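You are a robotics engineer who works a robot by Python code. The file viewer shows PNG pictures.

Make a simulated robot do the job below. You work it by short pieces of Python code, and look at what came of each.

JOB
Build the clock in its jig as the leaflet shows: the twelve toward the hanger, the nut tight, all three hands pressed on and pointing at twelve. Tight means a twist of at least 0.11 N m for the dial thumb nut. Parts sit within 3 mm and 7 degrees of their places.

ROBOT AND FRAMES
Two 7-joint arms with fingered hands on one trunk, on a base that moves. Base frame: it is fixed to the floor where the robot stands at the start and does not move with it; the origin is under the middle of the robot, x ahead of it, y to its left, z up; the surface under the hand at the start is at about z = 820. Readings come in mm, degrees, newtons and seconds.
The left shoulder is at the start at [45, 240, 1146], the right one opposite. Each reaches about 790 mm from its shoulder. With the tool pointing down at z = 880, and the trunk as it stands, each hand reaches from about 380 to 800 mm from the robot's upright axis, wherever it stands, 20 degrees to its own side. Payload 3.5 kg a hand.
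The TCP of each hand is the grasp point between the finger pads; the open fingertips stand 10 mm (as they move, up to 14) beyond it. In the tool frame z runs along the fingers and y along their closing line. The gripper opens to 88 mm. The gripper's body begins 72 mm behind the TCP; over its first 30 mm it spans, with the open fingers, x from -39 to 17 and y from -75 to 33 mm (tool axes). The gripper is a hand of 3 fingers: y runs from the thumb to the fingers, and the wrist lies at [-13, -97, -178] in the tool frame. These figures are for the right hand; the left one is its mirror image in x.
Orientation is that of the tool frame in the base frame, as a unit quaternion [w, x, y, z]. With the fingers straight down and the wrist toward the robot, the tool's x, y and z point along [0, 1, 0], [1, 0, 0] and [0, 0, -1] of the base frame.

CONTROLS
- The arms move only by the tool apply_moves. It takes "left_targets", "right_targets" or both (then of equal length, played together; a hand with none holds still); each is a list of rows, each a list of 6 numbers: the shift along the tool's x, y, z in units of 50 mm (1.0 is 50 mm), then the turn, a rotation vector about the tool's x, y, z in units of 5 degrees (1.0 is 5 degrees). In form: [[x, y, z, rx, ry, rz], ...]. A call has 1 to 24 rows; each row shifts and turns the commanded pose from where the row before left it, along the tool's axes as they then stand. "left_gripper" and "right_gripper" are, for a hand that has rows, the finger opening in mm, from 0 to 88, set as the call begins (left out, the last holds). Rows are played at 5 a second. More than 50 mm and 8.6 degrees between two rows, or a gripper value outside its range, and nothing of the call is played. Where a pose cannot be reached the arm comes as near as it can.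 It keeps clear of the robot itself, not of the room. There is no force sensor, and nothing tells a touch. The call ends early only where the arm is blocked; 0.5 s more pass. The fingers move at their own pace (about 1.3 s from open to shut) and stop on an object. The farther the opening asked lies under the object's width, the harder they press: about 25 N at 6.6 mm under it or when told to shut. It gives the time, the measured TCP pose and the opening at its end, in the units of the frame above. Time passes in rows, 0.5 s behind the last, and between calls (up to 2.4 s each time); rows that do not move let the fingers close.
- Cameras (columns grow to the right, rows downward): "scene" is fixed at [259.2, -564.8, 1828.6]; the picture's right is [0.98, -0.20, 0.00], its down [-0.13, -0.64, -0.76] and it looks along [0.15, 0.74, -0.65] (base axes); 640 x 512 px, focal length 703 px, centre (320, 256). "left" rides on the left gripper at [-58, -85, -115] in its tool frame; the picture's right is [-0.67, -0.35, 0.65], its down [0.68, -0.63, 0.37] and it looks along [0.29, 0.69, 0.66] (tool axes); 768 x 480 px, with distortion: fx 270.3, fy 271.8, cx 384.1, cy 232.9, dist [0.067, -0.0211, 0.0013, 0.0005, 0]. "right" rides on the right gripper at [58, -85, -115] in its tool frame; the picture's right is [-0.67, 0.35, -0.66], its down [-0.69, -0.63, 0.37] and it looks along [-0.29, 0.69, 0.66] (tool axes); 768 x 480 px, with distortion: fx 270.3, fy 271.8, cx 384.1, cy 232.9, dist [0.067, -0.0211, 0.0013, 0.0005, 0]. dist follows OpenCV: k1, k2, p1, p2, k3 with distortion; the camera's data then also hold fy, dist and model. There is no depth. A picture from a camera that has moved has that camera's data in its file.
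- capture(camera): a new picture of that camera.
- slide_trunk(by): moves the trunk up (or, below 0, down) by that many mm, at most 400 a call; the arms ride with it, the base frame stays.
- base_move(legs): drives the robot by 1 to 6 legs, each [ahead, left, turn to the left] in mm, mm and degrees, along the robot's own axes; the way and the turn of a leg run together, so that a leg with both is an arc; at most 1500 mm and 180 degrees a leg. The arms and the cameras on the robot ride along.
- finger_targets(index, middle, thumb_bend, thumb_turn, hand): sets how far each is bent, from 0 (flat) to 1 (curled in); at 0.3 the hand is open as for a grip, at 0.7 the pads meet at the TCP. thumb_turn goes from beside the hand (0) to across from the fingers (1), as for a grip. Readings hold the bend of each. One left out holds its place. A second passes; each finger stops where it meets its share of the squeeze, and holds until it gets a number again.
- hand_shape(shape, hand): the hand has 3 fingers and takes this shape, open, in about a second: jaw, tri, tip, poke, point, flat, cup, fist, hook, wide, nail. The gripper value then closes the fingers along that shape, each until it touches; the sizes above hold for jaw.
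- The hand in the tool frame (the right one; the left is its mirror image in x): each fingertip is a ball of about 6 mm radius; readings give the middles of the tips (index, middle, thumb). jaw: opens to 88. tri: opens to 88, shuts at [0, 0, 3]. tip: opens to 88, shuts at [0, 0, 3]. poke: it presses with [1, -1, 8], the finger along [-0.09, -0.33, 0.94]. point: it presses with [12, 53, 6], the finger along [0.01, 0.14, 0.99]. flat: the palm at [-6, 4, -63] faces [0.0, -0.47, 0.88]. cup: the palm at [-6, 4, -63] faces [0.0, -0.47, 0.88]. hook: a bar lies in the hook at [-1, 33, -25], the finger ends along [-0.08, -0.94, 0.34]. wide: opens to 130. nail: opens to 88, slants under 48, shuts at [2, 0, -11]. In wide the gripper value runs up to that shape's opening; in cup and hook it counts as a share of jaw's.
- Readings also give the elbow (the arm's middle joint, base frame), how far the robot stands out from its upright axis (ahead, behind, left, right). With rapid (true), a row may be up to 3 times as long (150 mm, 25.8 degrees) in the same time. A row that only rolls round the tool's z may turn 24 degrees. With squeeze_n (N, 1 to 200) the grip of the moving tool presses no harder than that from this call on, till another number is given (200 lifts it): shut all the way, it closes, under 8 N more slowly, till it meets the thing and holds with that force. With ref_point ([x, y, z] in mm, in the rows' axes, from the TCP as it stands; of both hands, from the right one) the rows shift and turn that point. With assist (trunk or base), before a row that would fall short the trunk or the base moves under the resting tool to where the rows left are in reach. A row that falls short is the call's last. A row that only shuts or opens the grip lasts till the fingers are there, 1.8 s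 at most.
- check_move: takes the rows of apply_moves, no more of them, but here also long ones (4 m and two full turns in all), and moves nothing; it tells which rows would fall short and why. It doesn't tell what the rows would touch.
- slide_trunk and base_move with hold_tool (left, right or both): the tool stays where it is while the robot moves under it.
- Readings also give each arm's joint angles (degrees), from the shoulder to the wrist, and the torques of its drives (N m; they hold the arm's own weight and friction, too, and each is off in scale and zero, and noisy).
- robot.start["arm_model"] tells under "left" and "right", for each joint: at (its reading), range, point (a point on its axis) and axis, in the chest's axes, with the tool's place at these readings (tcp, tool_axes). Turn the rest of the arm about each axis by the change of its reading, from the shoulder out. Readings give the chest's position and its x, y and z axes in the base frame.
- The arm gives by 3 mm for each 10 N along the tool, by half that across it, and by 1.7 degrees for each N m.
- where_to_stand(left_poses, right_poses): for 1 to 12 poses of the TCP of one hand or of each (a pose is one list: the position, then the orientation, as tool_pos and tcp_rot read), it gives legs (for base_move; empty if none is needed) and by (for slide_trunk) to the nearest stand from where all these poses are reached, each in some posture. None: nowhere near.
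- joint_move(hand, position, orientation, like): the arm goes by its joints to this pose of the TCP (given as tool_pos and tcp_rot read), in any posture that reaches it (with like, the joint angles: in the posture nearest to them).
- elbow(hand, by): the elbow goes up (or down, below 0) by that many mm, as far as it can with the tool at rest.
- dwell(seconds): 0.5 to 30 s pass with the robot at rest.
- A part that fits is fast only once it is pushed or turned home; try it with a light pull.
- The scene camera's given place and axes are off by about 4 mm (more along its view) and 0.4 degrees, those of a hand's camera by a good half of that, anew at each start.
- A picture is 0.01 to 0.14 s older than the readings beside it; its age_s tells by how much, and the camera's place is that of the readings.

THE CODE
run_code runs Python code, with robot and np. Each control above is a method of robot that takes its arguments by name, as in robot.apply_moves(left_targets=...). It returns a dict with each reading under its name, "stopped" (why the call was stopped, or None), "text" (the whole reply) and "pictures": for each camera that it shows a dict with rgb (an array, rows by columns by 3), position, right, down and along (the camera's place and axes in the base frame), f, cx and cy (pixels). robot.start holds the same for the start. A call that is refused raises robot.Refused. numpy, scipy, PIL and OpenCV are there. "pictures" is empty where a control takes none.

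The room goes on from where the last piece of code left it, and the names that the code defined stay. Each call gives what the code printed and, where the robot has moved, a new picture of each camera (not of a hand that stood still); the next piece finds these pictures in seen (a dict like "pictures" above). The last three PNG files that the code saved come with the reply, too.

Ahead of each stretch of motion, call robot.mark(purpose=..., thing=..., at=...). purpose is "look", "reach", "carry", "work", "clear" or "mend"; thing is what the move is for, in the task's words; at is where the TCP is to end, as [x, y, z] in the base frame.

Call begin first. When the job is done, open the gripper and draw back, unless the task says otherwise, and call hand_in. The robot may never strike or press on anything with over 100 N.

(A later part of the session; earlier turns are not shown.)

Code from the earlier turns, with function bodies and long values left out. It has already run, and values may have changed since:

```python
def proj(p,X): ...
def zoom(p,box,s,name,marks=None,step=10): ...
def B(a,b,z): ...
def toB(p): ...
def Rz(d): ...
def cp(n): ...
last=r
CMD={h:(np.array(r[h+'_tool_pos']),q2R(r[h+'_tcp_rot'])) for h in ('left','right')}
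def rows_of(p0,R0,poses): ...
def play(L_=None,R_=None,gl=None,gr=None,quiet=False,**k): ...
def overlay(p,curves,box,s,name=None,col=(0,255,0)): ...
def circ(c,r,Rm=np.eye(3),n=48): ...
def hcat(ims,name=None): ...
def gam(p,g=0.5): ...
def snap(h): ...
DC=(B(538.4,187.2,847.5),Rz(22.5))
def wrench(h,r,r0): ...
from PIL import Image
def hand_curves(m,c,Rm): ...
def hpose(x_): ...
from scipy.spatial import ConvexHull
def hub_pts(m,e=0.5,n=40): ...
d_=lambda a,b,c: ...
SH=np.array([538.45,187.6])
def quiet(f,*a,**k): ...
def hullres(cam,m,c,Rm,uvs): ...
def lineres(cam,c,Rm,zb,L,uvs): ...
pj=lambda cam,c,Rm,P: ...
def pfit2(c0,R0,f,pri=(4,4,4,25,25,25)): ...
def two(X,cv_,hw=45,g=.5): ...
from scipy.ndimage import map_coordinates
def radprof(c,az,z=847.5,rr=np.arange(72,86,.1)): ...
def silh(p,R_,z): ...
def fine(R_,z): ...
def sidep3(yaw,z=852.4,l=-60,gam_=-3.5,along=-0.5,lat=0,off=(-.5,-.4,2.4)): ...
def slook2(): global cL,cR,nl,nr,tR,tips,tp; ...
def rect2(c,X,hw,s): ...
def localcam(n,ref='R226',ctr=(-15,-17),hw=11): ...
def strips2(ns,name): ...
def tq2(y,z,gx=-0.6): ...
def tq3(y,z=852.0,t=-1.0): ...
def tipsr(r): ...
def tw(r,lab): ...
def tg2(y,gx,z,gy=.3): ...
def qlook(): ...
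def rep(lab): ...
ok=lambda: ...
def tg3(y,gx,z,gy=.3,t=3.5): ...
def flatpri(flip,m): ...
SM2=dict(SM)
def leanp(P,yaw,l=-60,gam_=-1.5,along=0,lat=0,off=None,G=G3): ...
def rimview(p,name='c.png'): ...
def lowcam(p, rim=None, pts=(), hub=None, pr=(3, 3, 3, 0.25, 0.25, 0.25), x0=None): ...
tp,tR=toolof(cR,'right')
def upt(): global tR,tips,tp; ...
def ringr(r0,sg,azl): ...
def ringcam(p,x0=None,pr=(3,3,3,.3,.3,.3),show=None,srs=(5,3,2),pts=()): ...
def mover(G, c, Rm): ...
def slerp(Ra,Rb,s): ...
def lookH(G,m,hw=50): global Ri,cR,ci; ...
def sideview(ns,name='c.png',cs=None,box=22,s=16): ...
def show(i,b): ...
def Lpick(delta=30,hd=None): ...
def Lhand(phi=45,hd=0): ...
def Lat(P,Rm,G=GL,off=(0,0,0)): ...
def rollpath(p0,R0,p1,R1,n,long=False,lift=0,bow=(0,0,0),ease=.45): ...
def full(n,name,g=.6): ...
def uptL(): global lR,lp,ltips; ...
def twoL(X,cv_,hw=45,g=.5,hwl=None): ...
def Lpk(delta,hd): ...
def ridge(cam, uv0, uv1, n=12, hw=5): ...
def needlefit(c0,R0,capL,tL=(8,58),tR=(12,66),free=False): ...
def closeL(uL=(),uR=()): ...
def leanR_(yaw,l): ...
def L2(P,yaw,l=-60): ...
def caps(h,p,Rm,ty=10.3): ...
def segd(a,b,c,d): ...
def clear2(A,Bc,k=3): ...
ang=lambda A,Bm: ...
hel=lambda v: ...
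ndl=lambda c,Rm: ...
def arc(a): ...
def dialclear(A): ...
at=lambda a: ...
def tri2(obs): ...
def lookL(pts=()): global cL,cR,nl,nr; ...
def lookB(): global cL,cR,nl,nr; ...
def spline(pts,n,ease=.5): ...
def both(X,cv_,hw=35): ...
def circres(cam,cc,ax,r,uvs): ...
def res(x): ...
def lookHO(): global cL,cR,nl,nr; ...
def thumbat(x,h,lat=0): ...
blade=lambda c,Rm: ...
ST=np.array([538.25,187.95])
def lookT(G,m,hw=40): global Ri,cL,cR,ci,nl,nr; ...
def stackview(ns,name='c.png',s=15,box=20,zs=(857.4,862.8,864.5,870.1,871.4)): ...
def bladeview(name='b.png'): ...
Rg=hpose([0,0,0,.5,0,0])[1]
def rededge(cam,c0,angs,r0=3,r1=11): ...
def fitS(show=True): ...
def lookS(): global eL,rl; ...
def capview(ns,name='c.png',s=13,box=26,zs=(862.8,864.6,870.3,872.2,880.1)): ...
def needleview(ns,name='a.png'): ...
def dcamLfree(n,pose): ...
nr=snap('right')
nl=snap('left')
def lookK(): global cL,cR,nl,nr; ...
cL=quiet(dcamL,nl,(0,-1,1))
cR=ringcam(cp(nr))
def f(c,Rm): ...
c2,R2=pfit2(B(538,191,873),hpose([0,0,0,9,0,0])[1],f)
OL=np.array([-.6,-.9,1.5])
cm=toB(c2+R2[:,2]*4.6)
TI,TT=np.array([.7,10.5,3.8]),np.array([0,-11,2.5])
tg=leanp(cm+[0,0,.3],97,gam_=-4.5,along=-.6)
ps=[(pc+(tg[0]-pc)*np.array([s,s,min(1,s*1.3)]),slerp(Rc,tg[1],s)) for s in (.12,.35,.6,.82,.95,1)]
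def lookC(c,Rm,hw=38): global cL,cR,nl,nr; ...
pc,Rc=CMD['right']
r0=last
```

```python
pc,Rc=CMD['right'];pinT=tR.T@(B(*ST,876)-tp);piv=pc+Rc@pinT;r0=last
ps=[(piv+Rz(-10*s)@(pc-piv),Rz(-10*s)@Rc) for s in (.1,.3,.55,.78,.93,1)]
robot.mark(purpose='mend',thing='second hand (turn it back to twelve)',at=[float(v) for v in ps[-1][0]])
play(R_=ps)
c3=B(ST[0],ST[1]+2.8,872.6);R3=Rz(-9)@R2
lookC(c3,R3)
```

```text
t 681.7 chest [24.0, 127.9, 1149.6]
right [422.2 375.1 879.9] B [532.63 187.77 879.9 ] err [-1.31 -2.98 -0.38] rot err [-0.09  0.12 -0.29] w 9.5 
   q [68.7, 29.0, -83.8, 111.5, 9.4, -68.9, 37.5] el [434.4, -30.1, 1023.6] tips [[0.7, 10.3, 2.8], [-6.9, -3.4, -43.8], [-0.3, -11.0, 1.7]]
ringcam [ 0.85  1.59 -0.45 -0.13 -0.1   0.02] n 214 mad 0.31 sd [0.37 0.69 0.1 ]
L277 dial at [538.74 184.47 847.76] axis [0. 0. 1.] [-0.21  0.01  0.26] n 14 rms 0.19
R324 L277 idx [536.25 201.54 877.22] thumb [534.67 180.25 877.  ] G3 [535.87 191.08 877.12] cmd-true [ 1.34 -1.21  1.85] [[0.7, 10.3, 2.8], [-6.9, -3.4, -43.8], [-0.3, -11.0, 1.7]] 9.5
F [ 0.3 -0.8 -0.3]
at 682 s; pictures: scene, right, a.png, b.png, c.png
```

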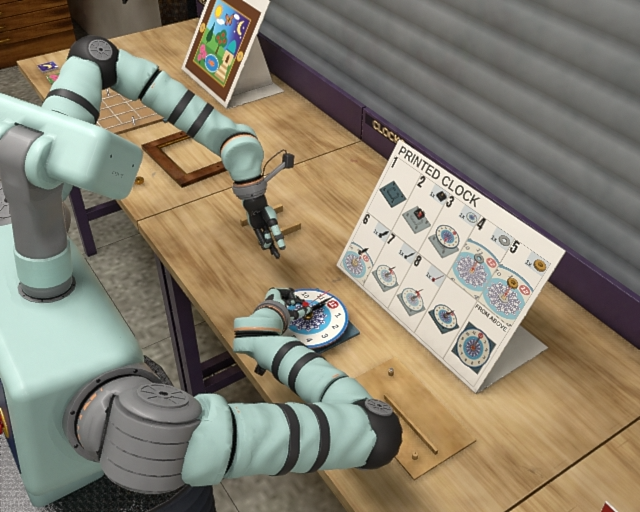

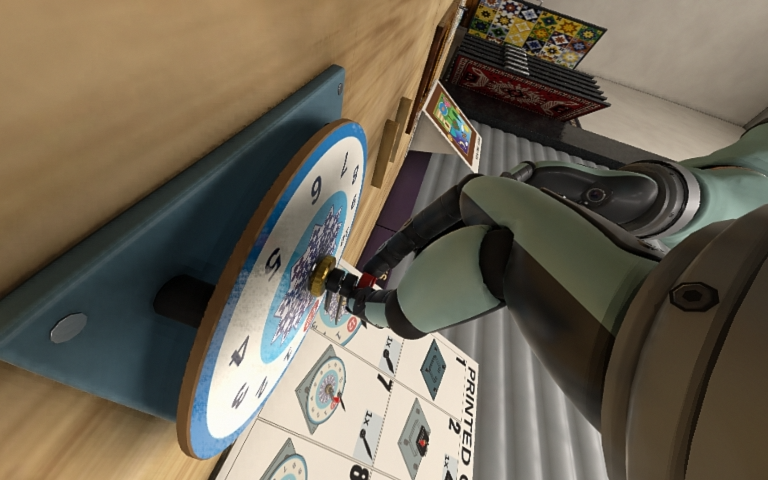

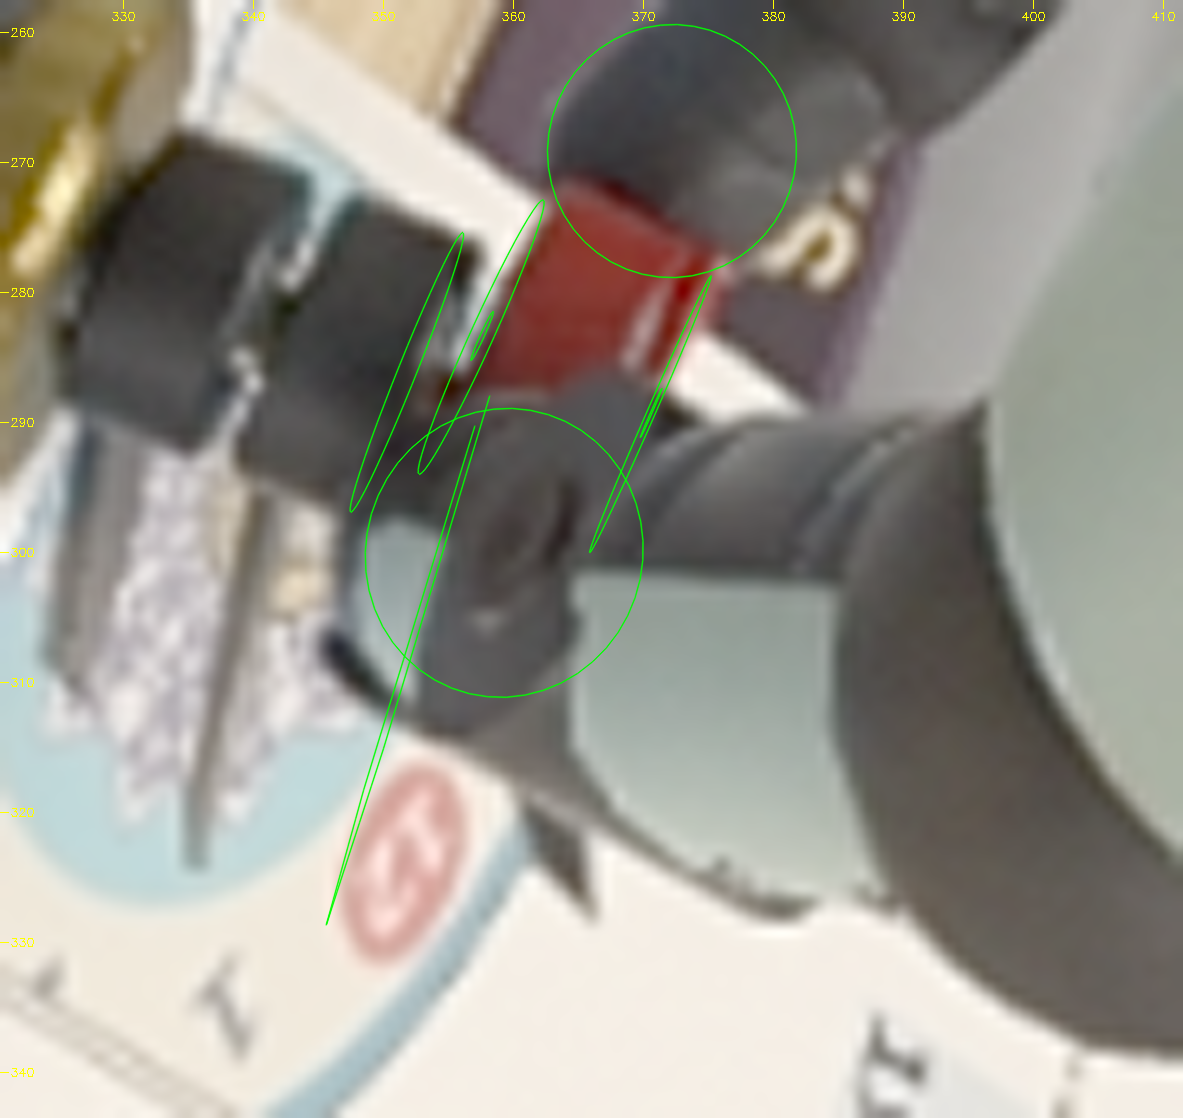

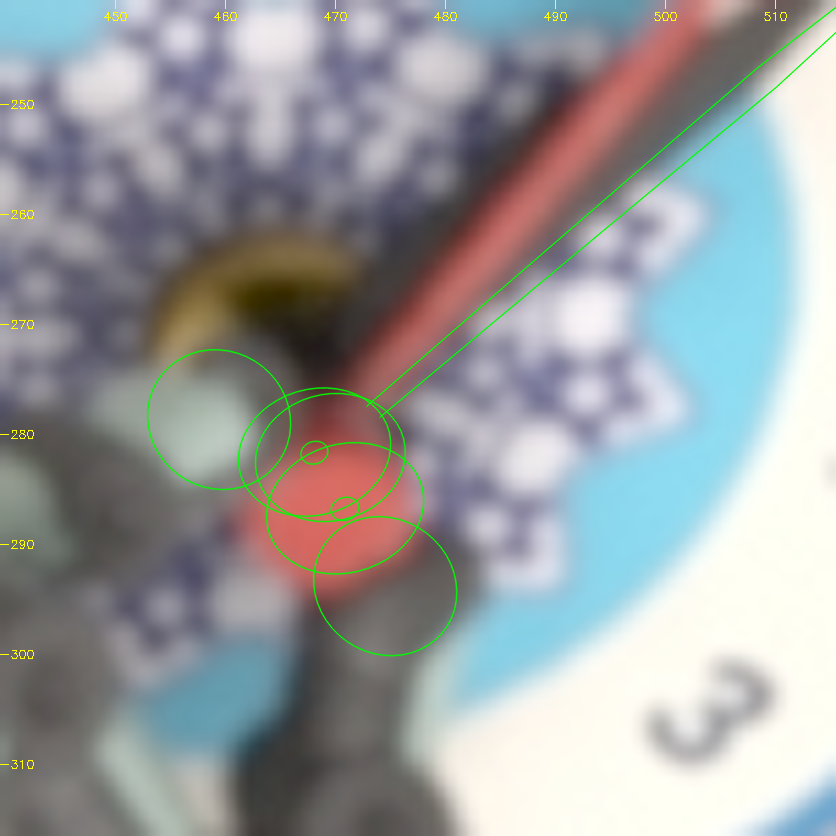

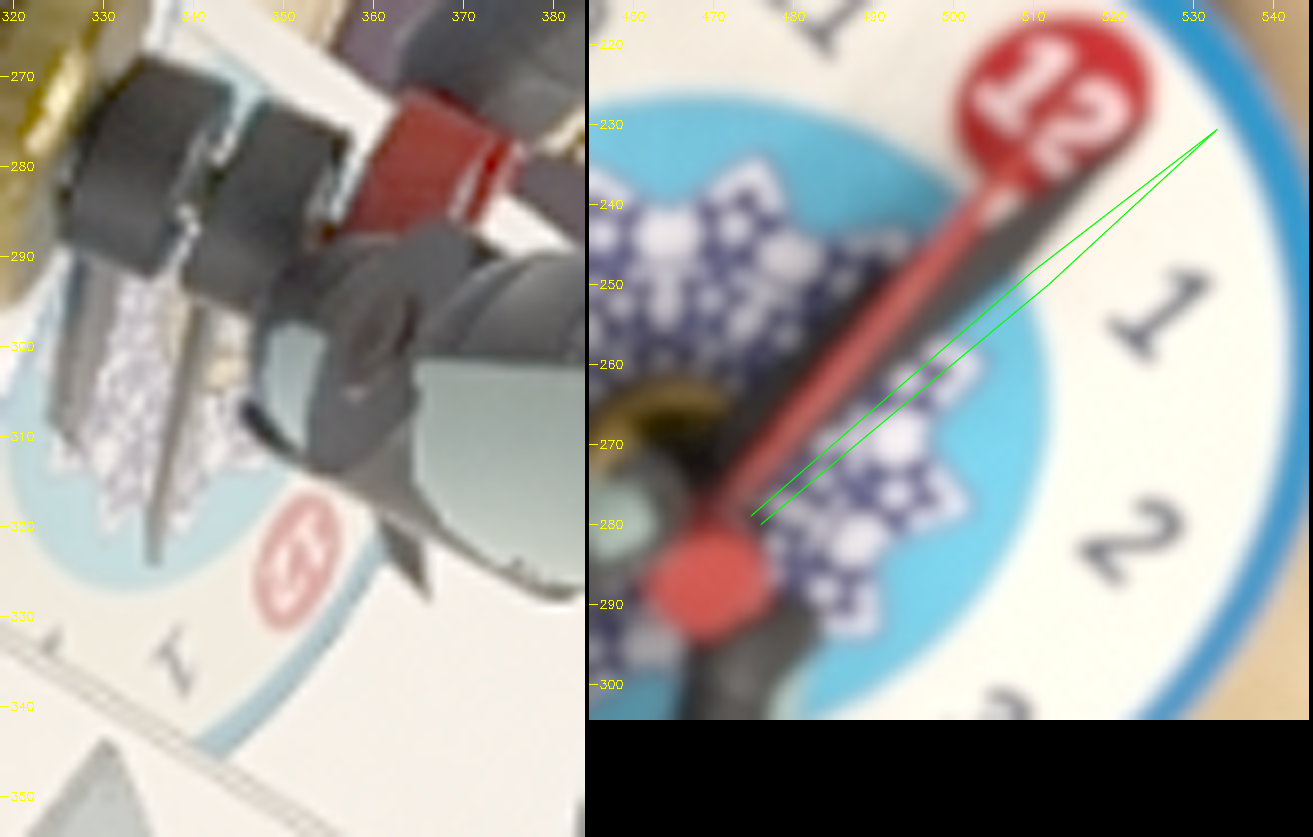

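```python
pc,Rc=CMD['right'];OL=np.array([.5,-.7,1.7])
for g_ in (-9,-11.5):
    p_,R_=leanp((538.7,188.7,872.2),97,gam_=g_);print(g_,hel(R_[:,1]),hel(R_[:,2]),toB(p_+R_@[.7,12,3.2])-OL,toB(p_+R_@[-.3,-12,2.1])-OL,'cam',toB(p_+R_@[58,-85,-115]))
tg=leanp((538.7,188.7,872.2),96,gam_=-9.5)
ps=[(pc,Rc)]*2+[(pc+(tg[0]-pc)*s,slerp(Rc,tg[1],s)) for s in (.1,.3,.55,.78,.93,1)]
st2=[('nut',B(*SH,844),B(*SH,846),12.5),('hub',B(*SH,856),B(*SH,866),7),('cap',B(538,190.7,876),B(538,190.7,877),6.5),('blade',B(*SH,865.4)+d_(7,0,0),B(*SH,865.4)+d_(66,1,0),3)]
for p_,R_ in ps[2:]:
    Bq=caps('right',p_-d_(*OL),R_,17);print(clear2(Bq,st2,3),'|',dialclear(Bq))
print(robot.check_move(right_targets=rows_of(pc,Rc,ps))['text'][:40])
```

```text
-9 (97, 9) (12, -30) [537.39 200.77 873.21] [539.86 176.97 870.85] cam [419.71  87.54 869.09]
-11.5 (97, 11) (14, -29) [537.4  200.72 873.73] [539.85 177.04 870.34] cam [419.67  87.83 865.38]
tt-hub 4.0 it-cap 4.3 tt-cap 4.7 | tt 21.8
tt-hub 3.5 it-cap 3.9 tt-cap 5.1 | tt 20.5
tt-hub 3.1 it-cap 3.4 tt-cap 5.7 | tt 18.9
it-cap 2.9 tt-hub 2.9 tt-cap 6.5 | tt 17.4
it-cap 2.6 tt-hub 2.9 tt-cap 7.0 | tt 16.4
it-cap 2.5 tt-hub 2.9 it-hub 7.1 | tt 16.0
every row is in reach
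right fingertips a
at 682 s; pictures: scene
```

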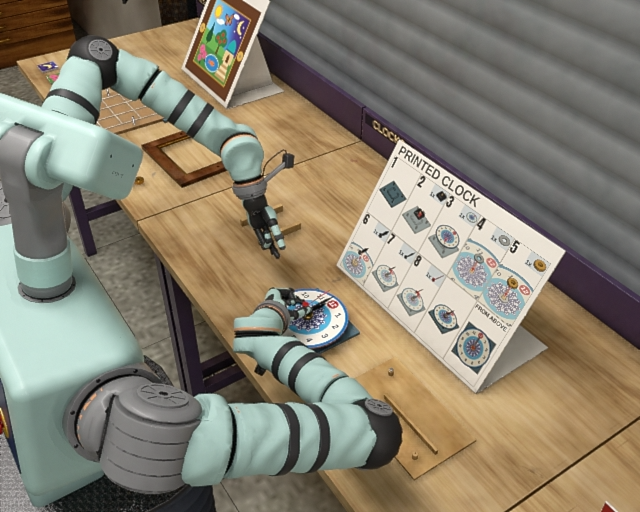

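```python
tg=leanp((538.7,188.7,872.2),95.5,gam_=-11.5)
ps=[(pc,Rc)]*2+[(pc+(tg[0]-pc)*s,slerp(Rc,tg[1],s)) for s in (.1,.3,.55,.78,.93,1)]
robot.mark(purpose='mend',thing='second hand (jammed off centre), squeeze its cap back over the pin',at=[float(v) for v in tg[0]])
play(R_=ps,gr=22)
lookC(c2,R2)
```

```text
t 684.4 chest [24.0, 127.6, 1149.7]
right [426.2 374.2 874.8] B [535.99 185.43 874.8 ] err [-0.05 -2.45 -0.4 ] rot err [0.01 0.15 0.09] w 20.6 
   q [66.4, 34.6, -84.3, 110.2, -6.1, -48.5, 39.8] el [437.3, -60.8, 1022.8] tips [[-0.2, 17.2, 4.2], [-8.4, -3.9, -39.6], [0.4, -18.0, 2.8]]
ringcam [-0.56  2.55 -0.58 -0.02 -0.04  0.05] n 161 mad 0.26 sd [0.49 0.62 0.11]
L278 dial at [538.74 184.44 847.83] axis [0. 0. 1.] [-0.23  0.05  0.21] n 14 rms 0.19
R325 L278 idx [538.52 206.24 874.52] thumb [540.41 171.72 867.73] G3 [538.73 189.05 871.7 ] cmd-true [ 0.47 -1.05  2.2 ] [[-0.2, 17.2, 4.2], [-8.4, -3.9, -39.6], [0.4, -18.0, 2.8]] 20.6
F [-0.2 -1.8  0.4]
at 684 s; pictures: scene, right, a.png, b.png, c.png
```

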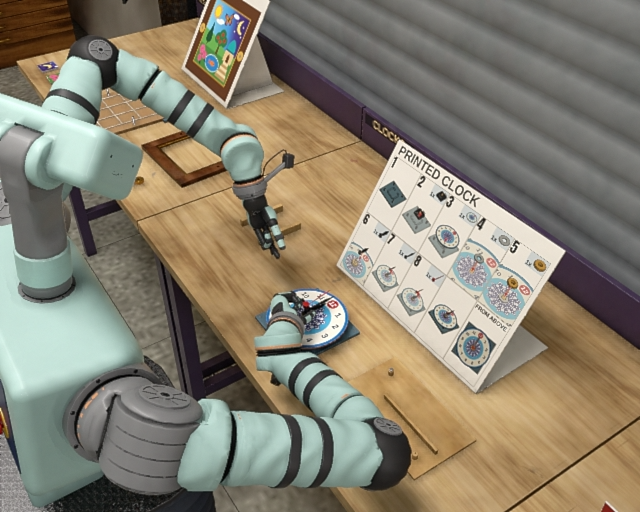

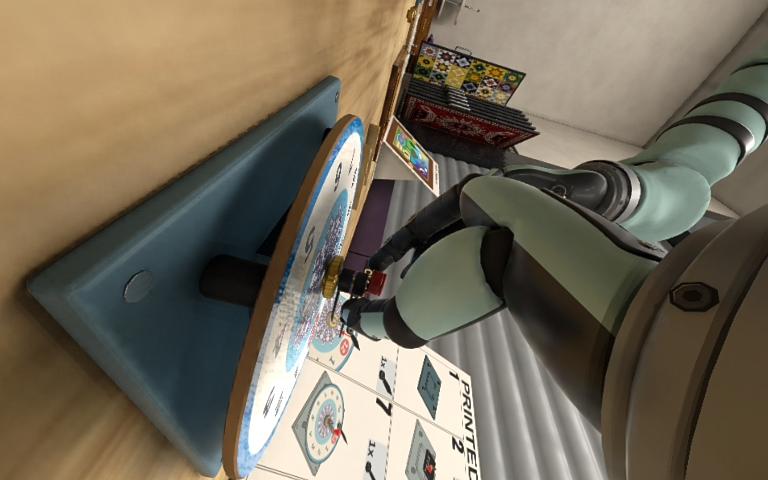

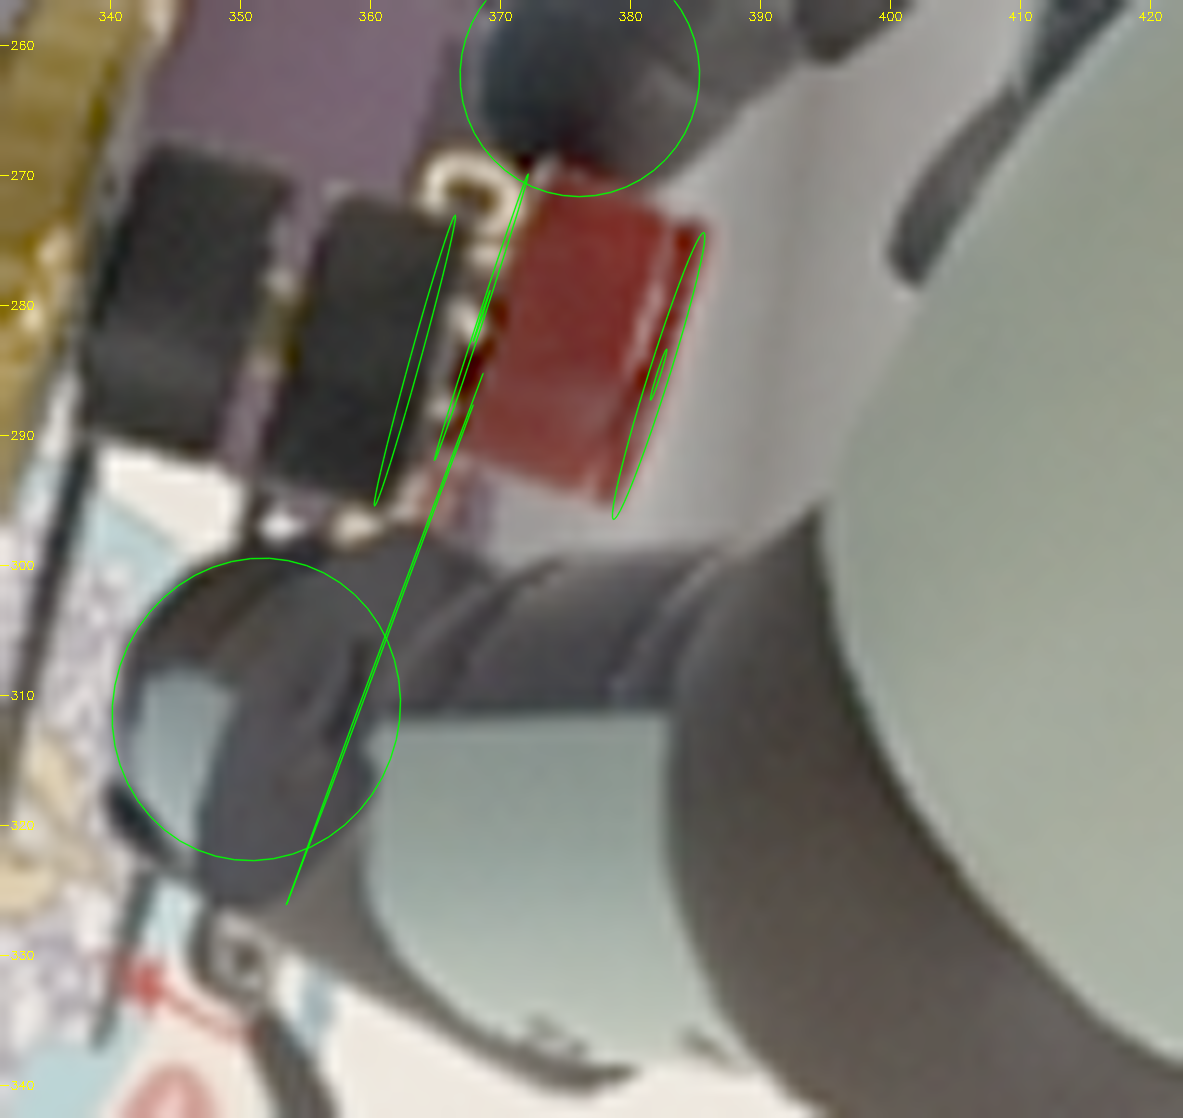

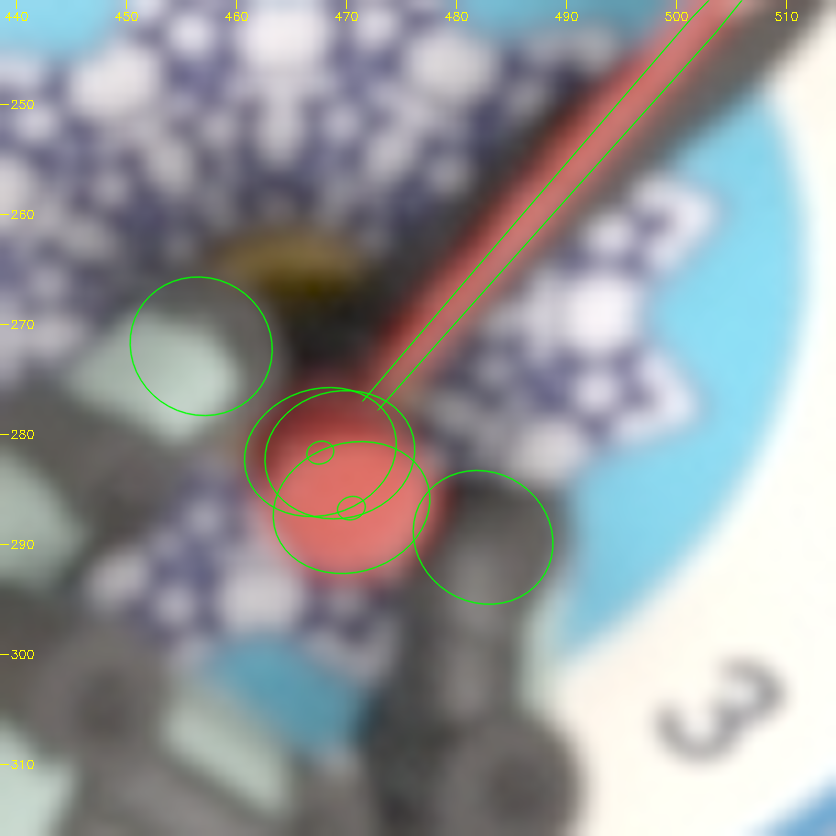

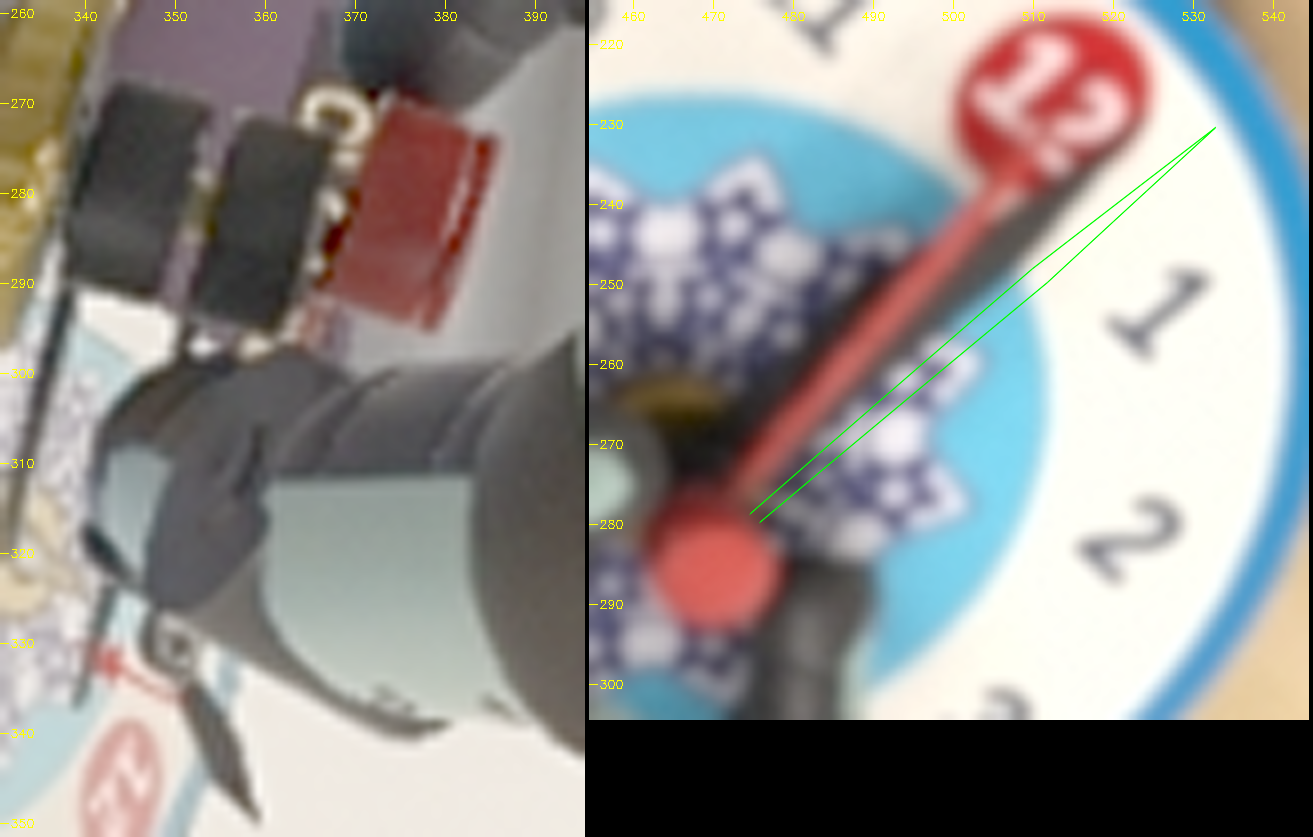

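```python
pc,Rc=CMD['right'];r0=last;nG=nr
play(R_=[(pc+d_(-.2,-.3,.3),Rc)]*5,gr=0,squeeze_n=5)
lookC(c2,R2)
```

```text
t 690.4 chest [24.3, 128.1, 1149.6]
right [427.2 375.4 875.3] B [537.37 186.16 875.3 ] err [ 1.02 -0.9  -0.2 ] rot err [0.03 0.05 0.07] w 9.9 
   q [66.5, 34.7, -84.2, 110.3, -6.0, -48.4, 39.8] el [439.5, -61.5, 1024.8] tips [[0.0, 11.5, 4.3], [-8.2, -2.2, -47.3], [0.1, -11.7, 2.3]]
ringcam [ 1.25  2.1   0.42 -0.66 -0.08  0.02] n 164 mad 0.27 sd [0.48 0.6  0.1 ]
L279 dial at [537.69 184.78 848.81] axis [ 0.   -0.01  1.  ] [0.43 0.21 0.18] n 15 rms 0.22
R326 L279 idx [540.92 200.82 873.15] thumb [541.39 177.8  869.66] G3 [540.59 189.13 871.79] cmd-true [-1.59 -1.43  2.41] [[0.0, 11.5, 4.3], [-8.2, -2.2, -47.3], [0.1, -11.7, 2.3]] 9.9
F [3.2 2.8 0.4]
at 691 s; pictures: scene, right, a.png, b.png, c.png
```

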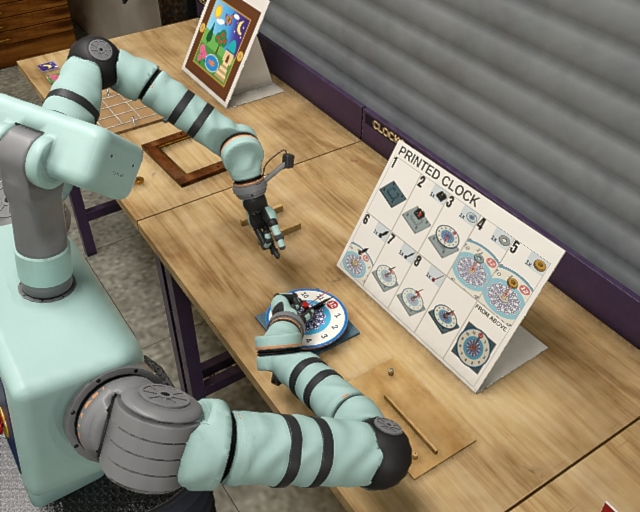

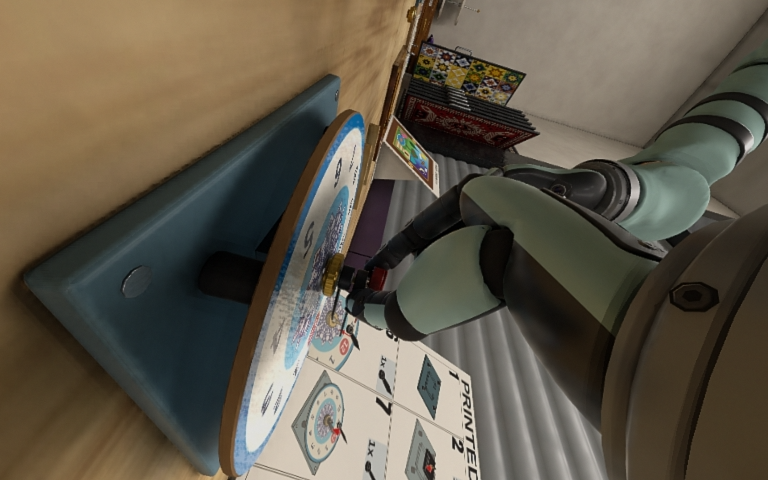

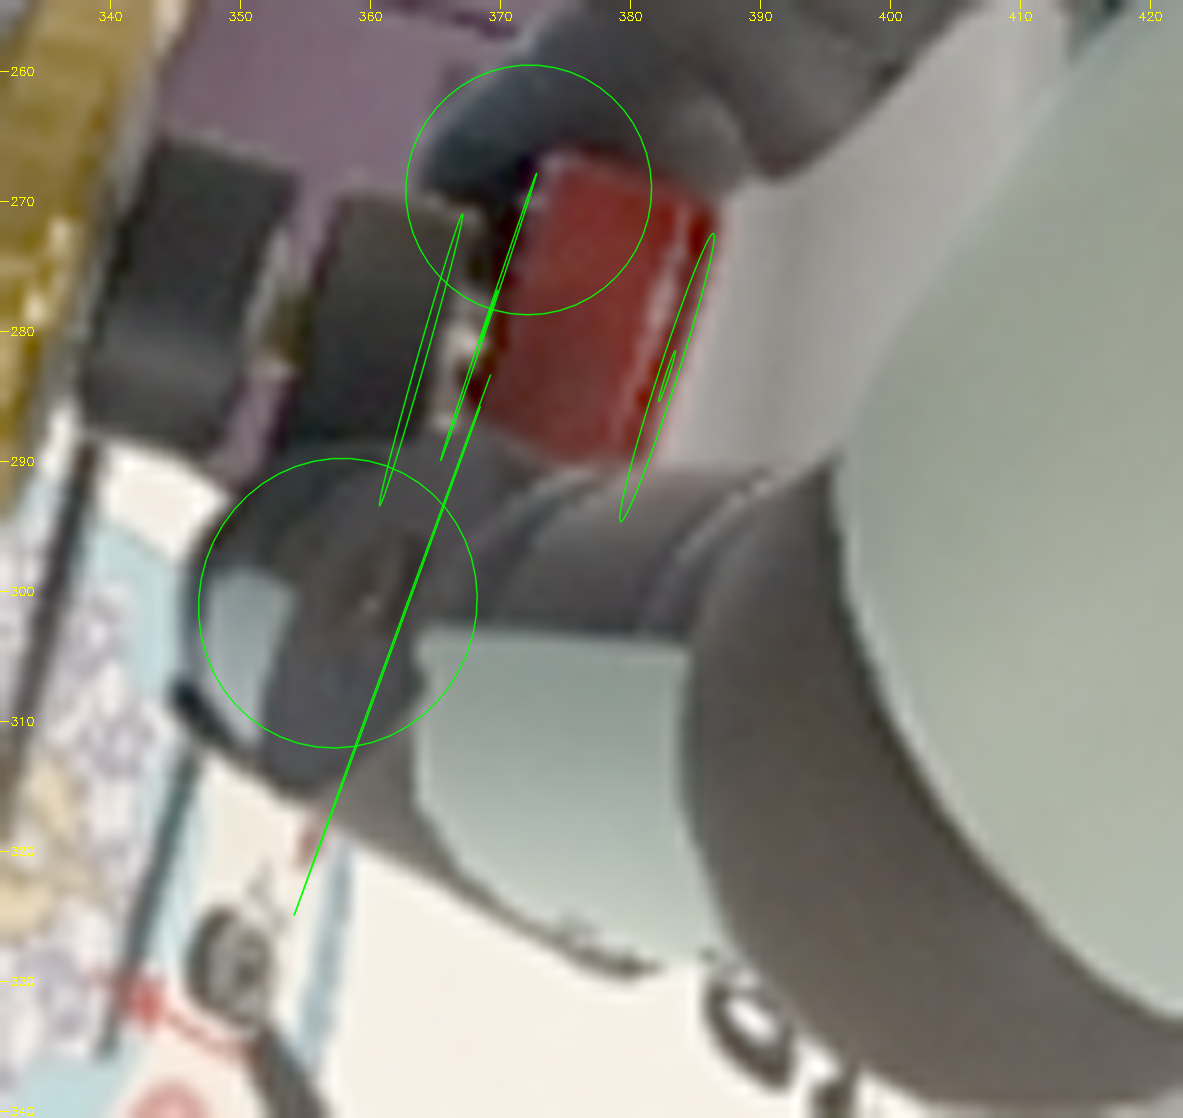

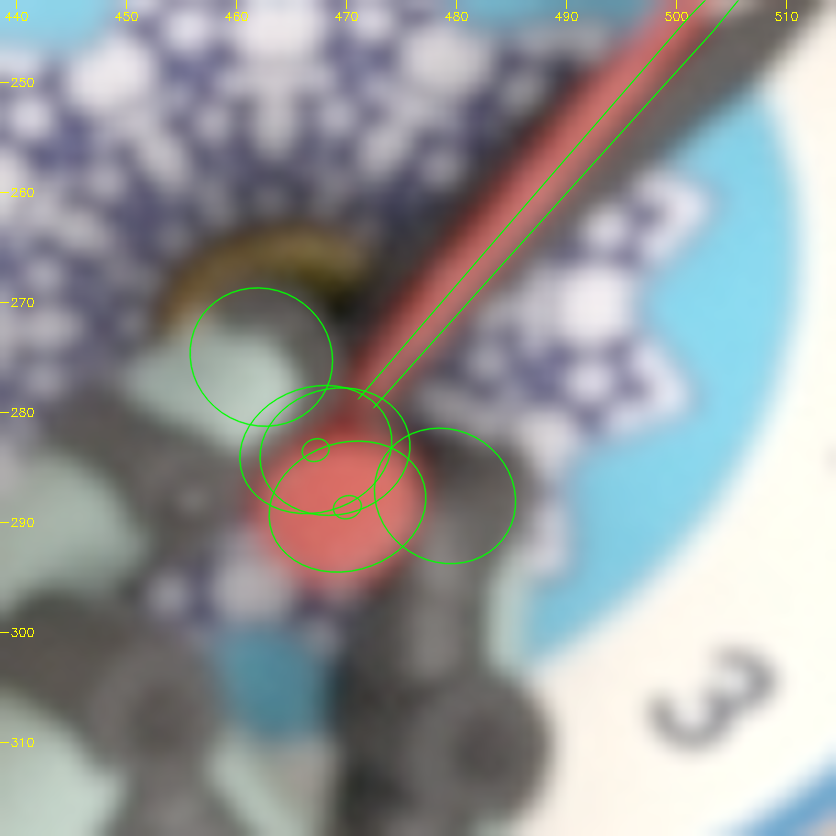

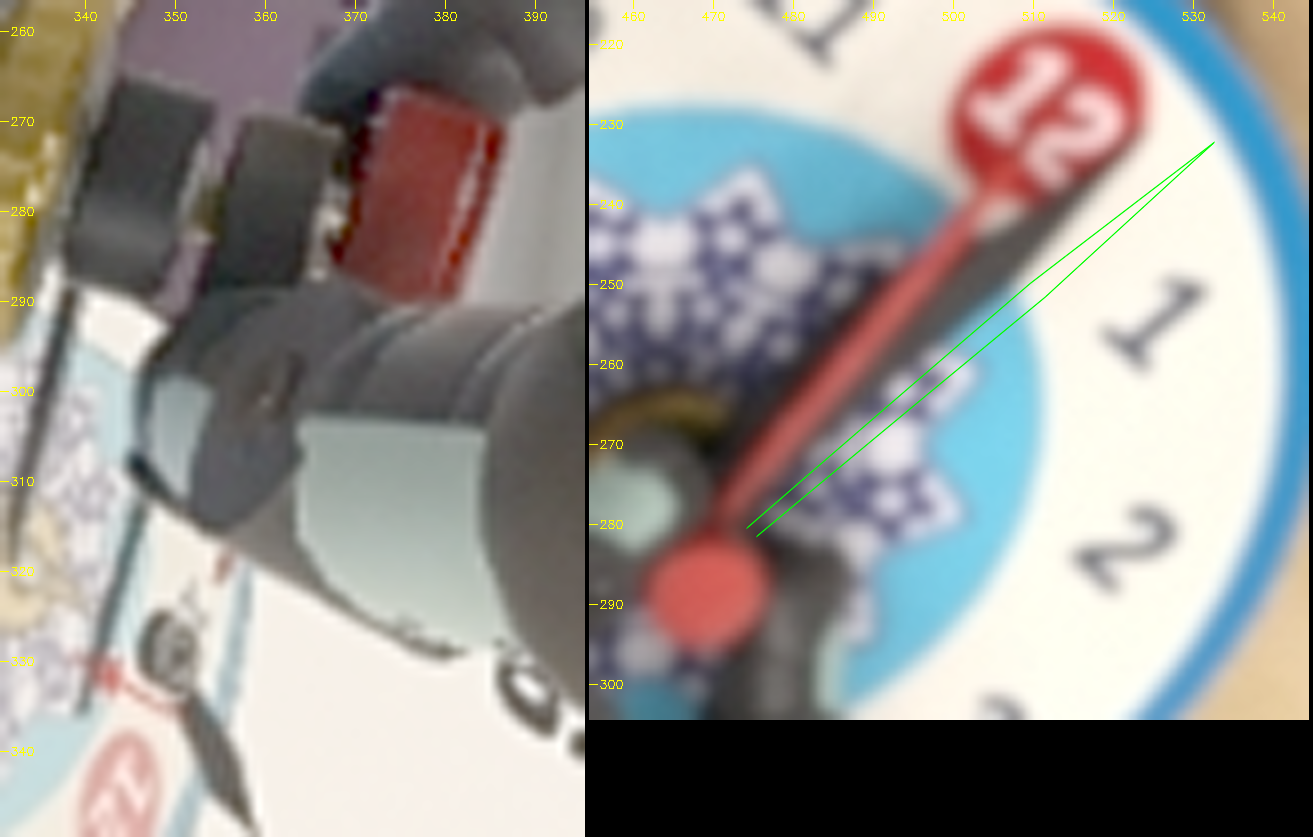

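```python
def redline(cam,uv0,uv1,n=6,hw=5):
    im=cam['rgb'].astype(float);V=im[...,0]-im[...,1]*.7-im[...,2]*.3
    uv0,uv1=np.array(uv0,float),np.array(uv1,float);t=(uv1-uv0)/np.linalg.norm(uv1-uv0);nn=np.array([-t[1],t[0]]);o=[]
    for p_ in np.linspace(uv0,uv1,n):
        ss=np.arange(-hw,hw+.01,.1);v=np.mean([map_coordinates(V,p_[::-1,None]+nn[::-1,None]*ss+t[::-1,None]*k,order=3) for k in (-1,0,1)],0)
        w=np.clip(v-v.max()*.5,0,None);o.append(p_+nn*(w@ss/w.sum()))
    return np.array(o)
def capedgesR(cam,c,Rm,specs):
    # specs: points on the model outline (hub frame) and outward image normals are found from the hull
    im=cam['rgb'].astype(float);V=im[...,0]-im[...,1]*.5-im[...,2]*.5;hp=proj(cam,hub_pts(SM2,n=72)@Rm.T+c);h_=ConvexHull(hp);ctr=proj(cam,c+Rm[:,2]*4)[0];ax=proj(cam,c+Rm[:,2]*8)[0]-ctr;ax/=np.linalg.norm(ax);sd=np.array([ax[1],-ax[0]]);o=[]
    for kind,t in specs:
        if kind=='u':p0,u=ctr+ax*t,sd
        elif kind=='d':p0,u=ctr+ax*t,-sd
        elif kind=='t':p0,u=ctr+sd*t,ax
        else:p0,u=ctr+sd*t,-ax
        ss=np.arange(4,16,.05);v=map_coordinates(V,p0[::-1,None]+u[::-1,None]*ss,order=3);g=-(v[20:]-v[:-20]);i=g.argmax();w=np.clip(g-g[i]*.6,0,None)*(abs(np.arange(len(g))-i)<30);o.append(p0+u*(w@ss[10:-10]/w.sum()))
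    return np.array(o)
for a,b,tipR in (('R322','L275',None),('R323','L276',None),('R324','L277',None),('R325','L278',None),('R326','L279',None)):
    cr=quiet(ringcam,cp(a),pr=(3,3,3,1,1,.3));cl=quiet(dcamLfree,b,(DC[0]+d_(0,-1,1),DC[1]))
    e1_=rededge(cl,pj(cl,c2,R2,[0,0,7.9]),[90,120,150,330]);rl_=redline(cl,pj(cl,c2,R2,[10,0,.94]),pj(cl,c2,R2,[42,0,.94]),5)
    er=capedgesR(cr,c2,R2,[('u',-3),('u',0),('u',3),('t',-2),('t',2),('t',6),('b',0),('b',4)])
    print(a,'top',hullres(cl,SM2,c2,R2,e1_).round(2),'needle',lineres(cl,c2,R2,.94,62,rl_).round(2),'side',hullres(cr,SM2,c2,R2,er).round(2))
```

```text
R322 top [ 0.42  0.41 -0.12  0.36] needle [-0.32 -0.43 -0.39 -0.44 -0.2 ] side [ 0.85  0.84  0.83  0.92  1.2   1.1  -0.38 -0.35]
R323 top [ 1.22  0.97  0.73 -0.3 ] needle [-0.38 -0.56 -0.44 -0.67 -0.44] side [ 1.61  1.6   1.46  2.1   3.69  1.49  1.09 -0.69]
R324 top [ 1.39  1.45  1.27 -0.87] needle [-0.56 -0.75 -0.84 -0.99 -0.82] side [ 1.68  1.49  1.34 -2.67  1.12  1.2  -1.28 -1.09]
R325 top [0.66 0.44 0.12 0.27] needle [-0.34 -0.59 -0.54 -0.6  -0.31] side [ 1.31  1.18  0.7   0.95  0.9   0.82 -2.11  2.11]
R326 top [ 1.15  1.32  1.04 -0.5 ] needle [-0.87 -1.23 -1.44 -1.6  -1.51] side [ 2.1   2.14  2.29  0.8   0.59  0.95 -1.24 -1.14]
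at 691 s; pictures: none, as the robot has not moved
```

```python
pc,Rc=CMD['right']
play(R_=[(pc+d_(.3,.3,0),Rc)]*3,gr=0,squeeze_n=10)
lookC(c2,R2)
def defl(cr,cl,c,Rm):
    e1_=rededge(cl,pj(cl,c,Rm,[0,0,7.9]),[90,120,150,330]);rl_=redline(cl,pj(cl,c,Rm,[10,0,.94]),pj(cl,c,Rm,[42,0,.94]),5)
    er=capedgesR(cr,c,Rm,[('u',-3),('u',0),('u',3),('t',-2),('t',2),('t',6),('b',0),('b',4)])
    print('top',hullres(cl,SM2,c,Rm,e1_).round(2),'needle',lineres(cl,c,Rm,.94,62,rl_).round(2),'side',hullres(cr,SM2,c,Rm,er).round(2))
defl(cR,cL,c2,R2)
```

```text
t 693.9 chest [24.5, 128.4, 1149.6]
right [426.9 375.9 876.1] B [537.28 186.73 876.1 ] err [ 0.55 -0.79  0.6 ] rot err [-0.04  0.12  0.19] w 10.3 
   q [66.5, 34.6, -84.2, 110.3, -5.9, -48.7, 39.7] el [438.8, -59.8, 1023.1] tips [[2.3, 10.1, 3.4], [-8.6, -1.9, -49.4], [0.6, -11.6, 1.7]]
ringcam [ 1.96  1.81  1.75 -0.87  2.02  0.  ] n 165 mad 0.31 sd [0.48 0.59 0.1 ]
L280 dial at [536.98 184.7  850.57] axis [-0.04 -0.    1.  ] [ 1.   -1.99  0.19] n 14 rms 0.27
R327 L280 idx [540.32 199.96 870.15] thumb [541.74 178.27 868.13] G3 [541.81 189.53 870.44] cmd-true [-2.51 -1.53  3.76] [[2.3, 10.1, 3.4], [-8.6, -1.9, -49.4], [0.6, -11.6, 1.7]] 10.3
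F [ 6.   4.7 -0.8]
top [ 0.92  1.23  0.88 -0.57] needle [-1.03 -1.26 -1.48 -1.69 -1.59] side [ 2.66  1.86  2.16  0.93  0.96  0.84 -0.77 -0.38]
at 694 s; pictures: scene, a.png, b.png, c.png
```

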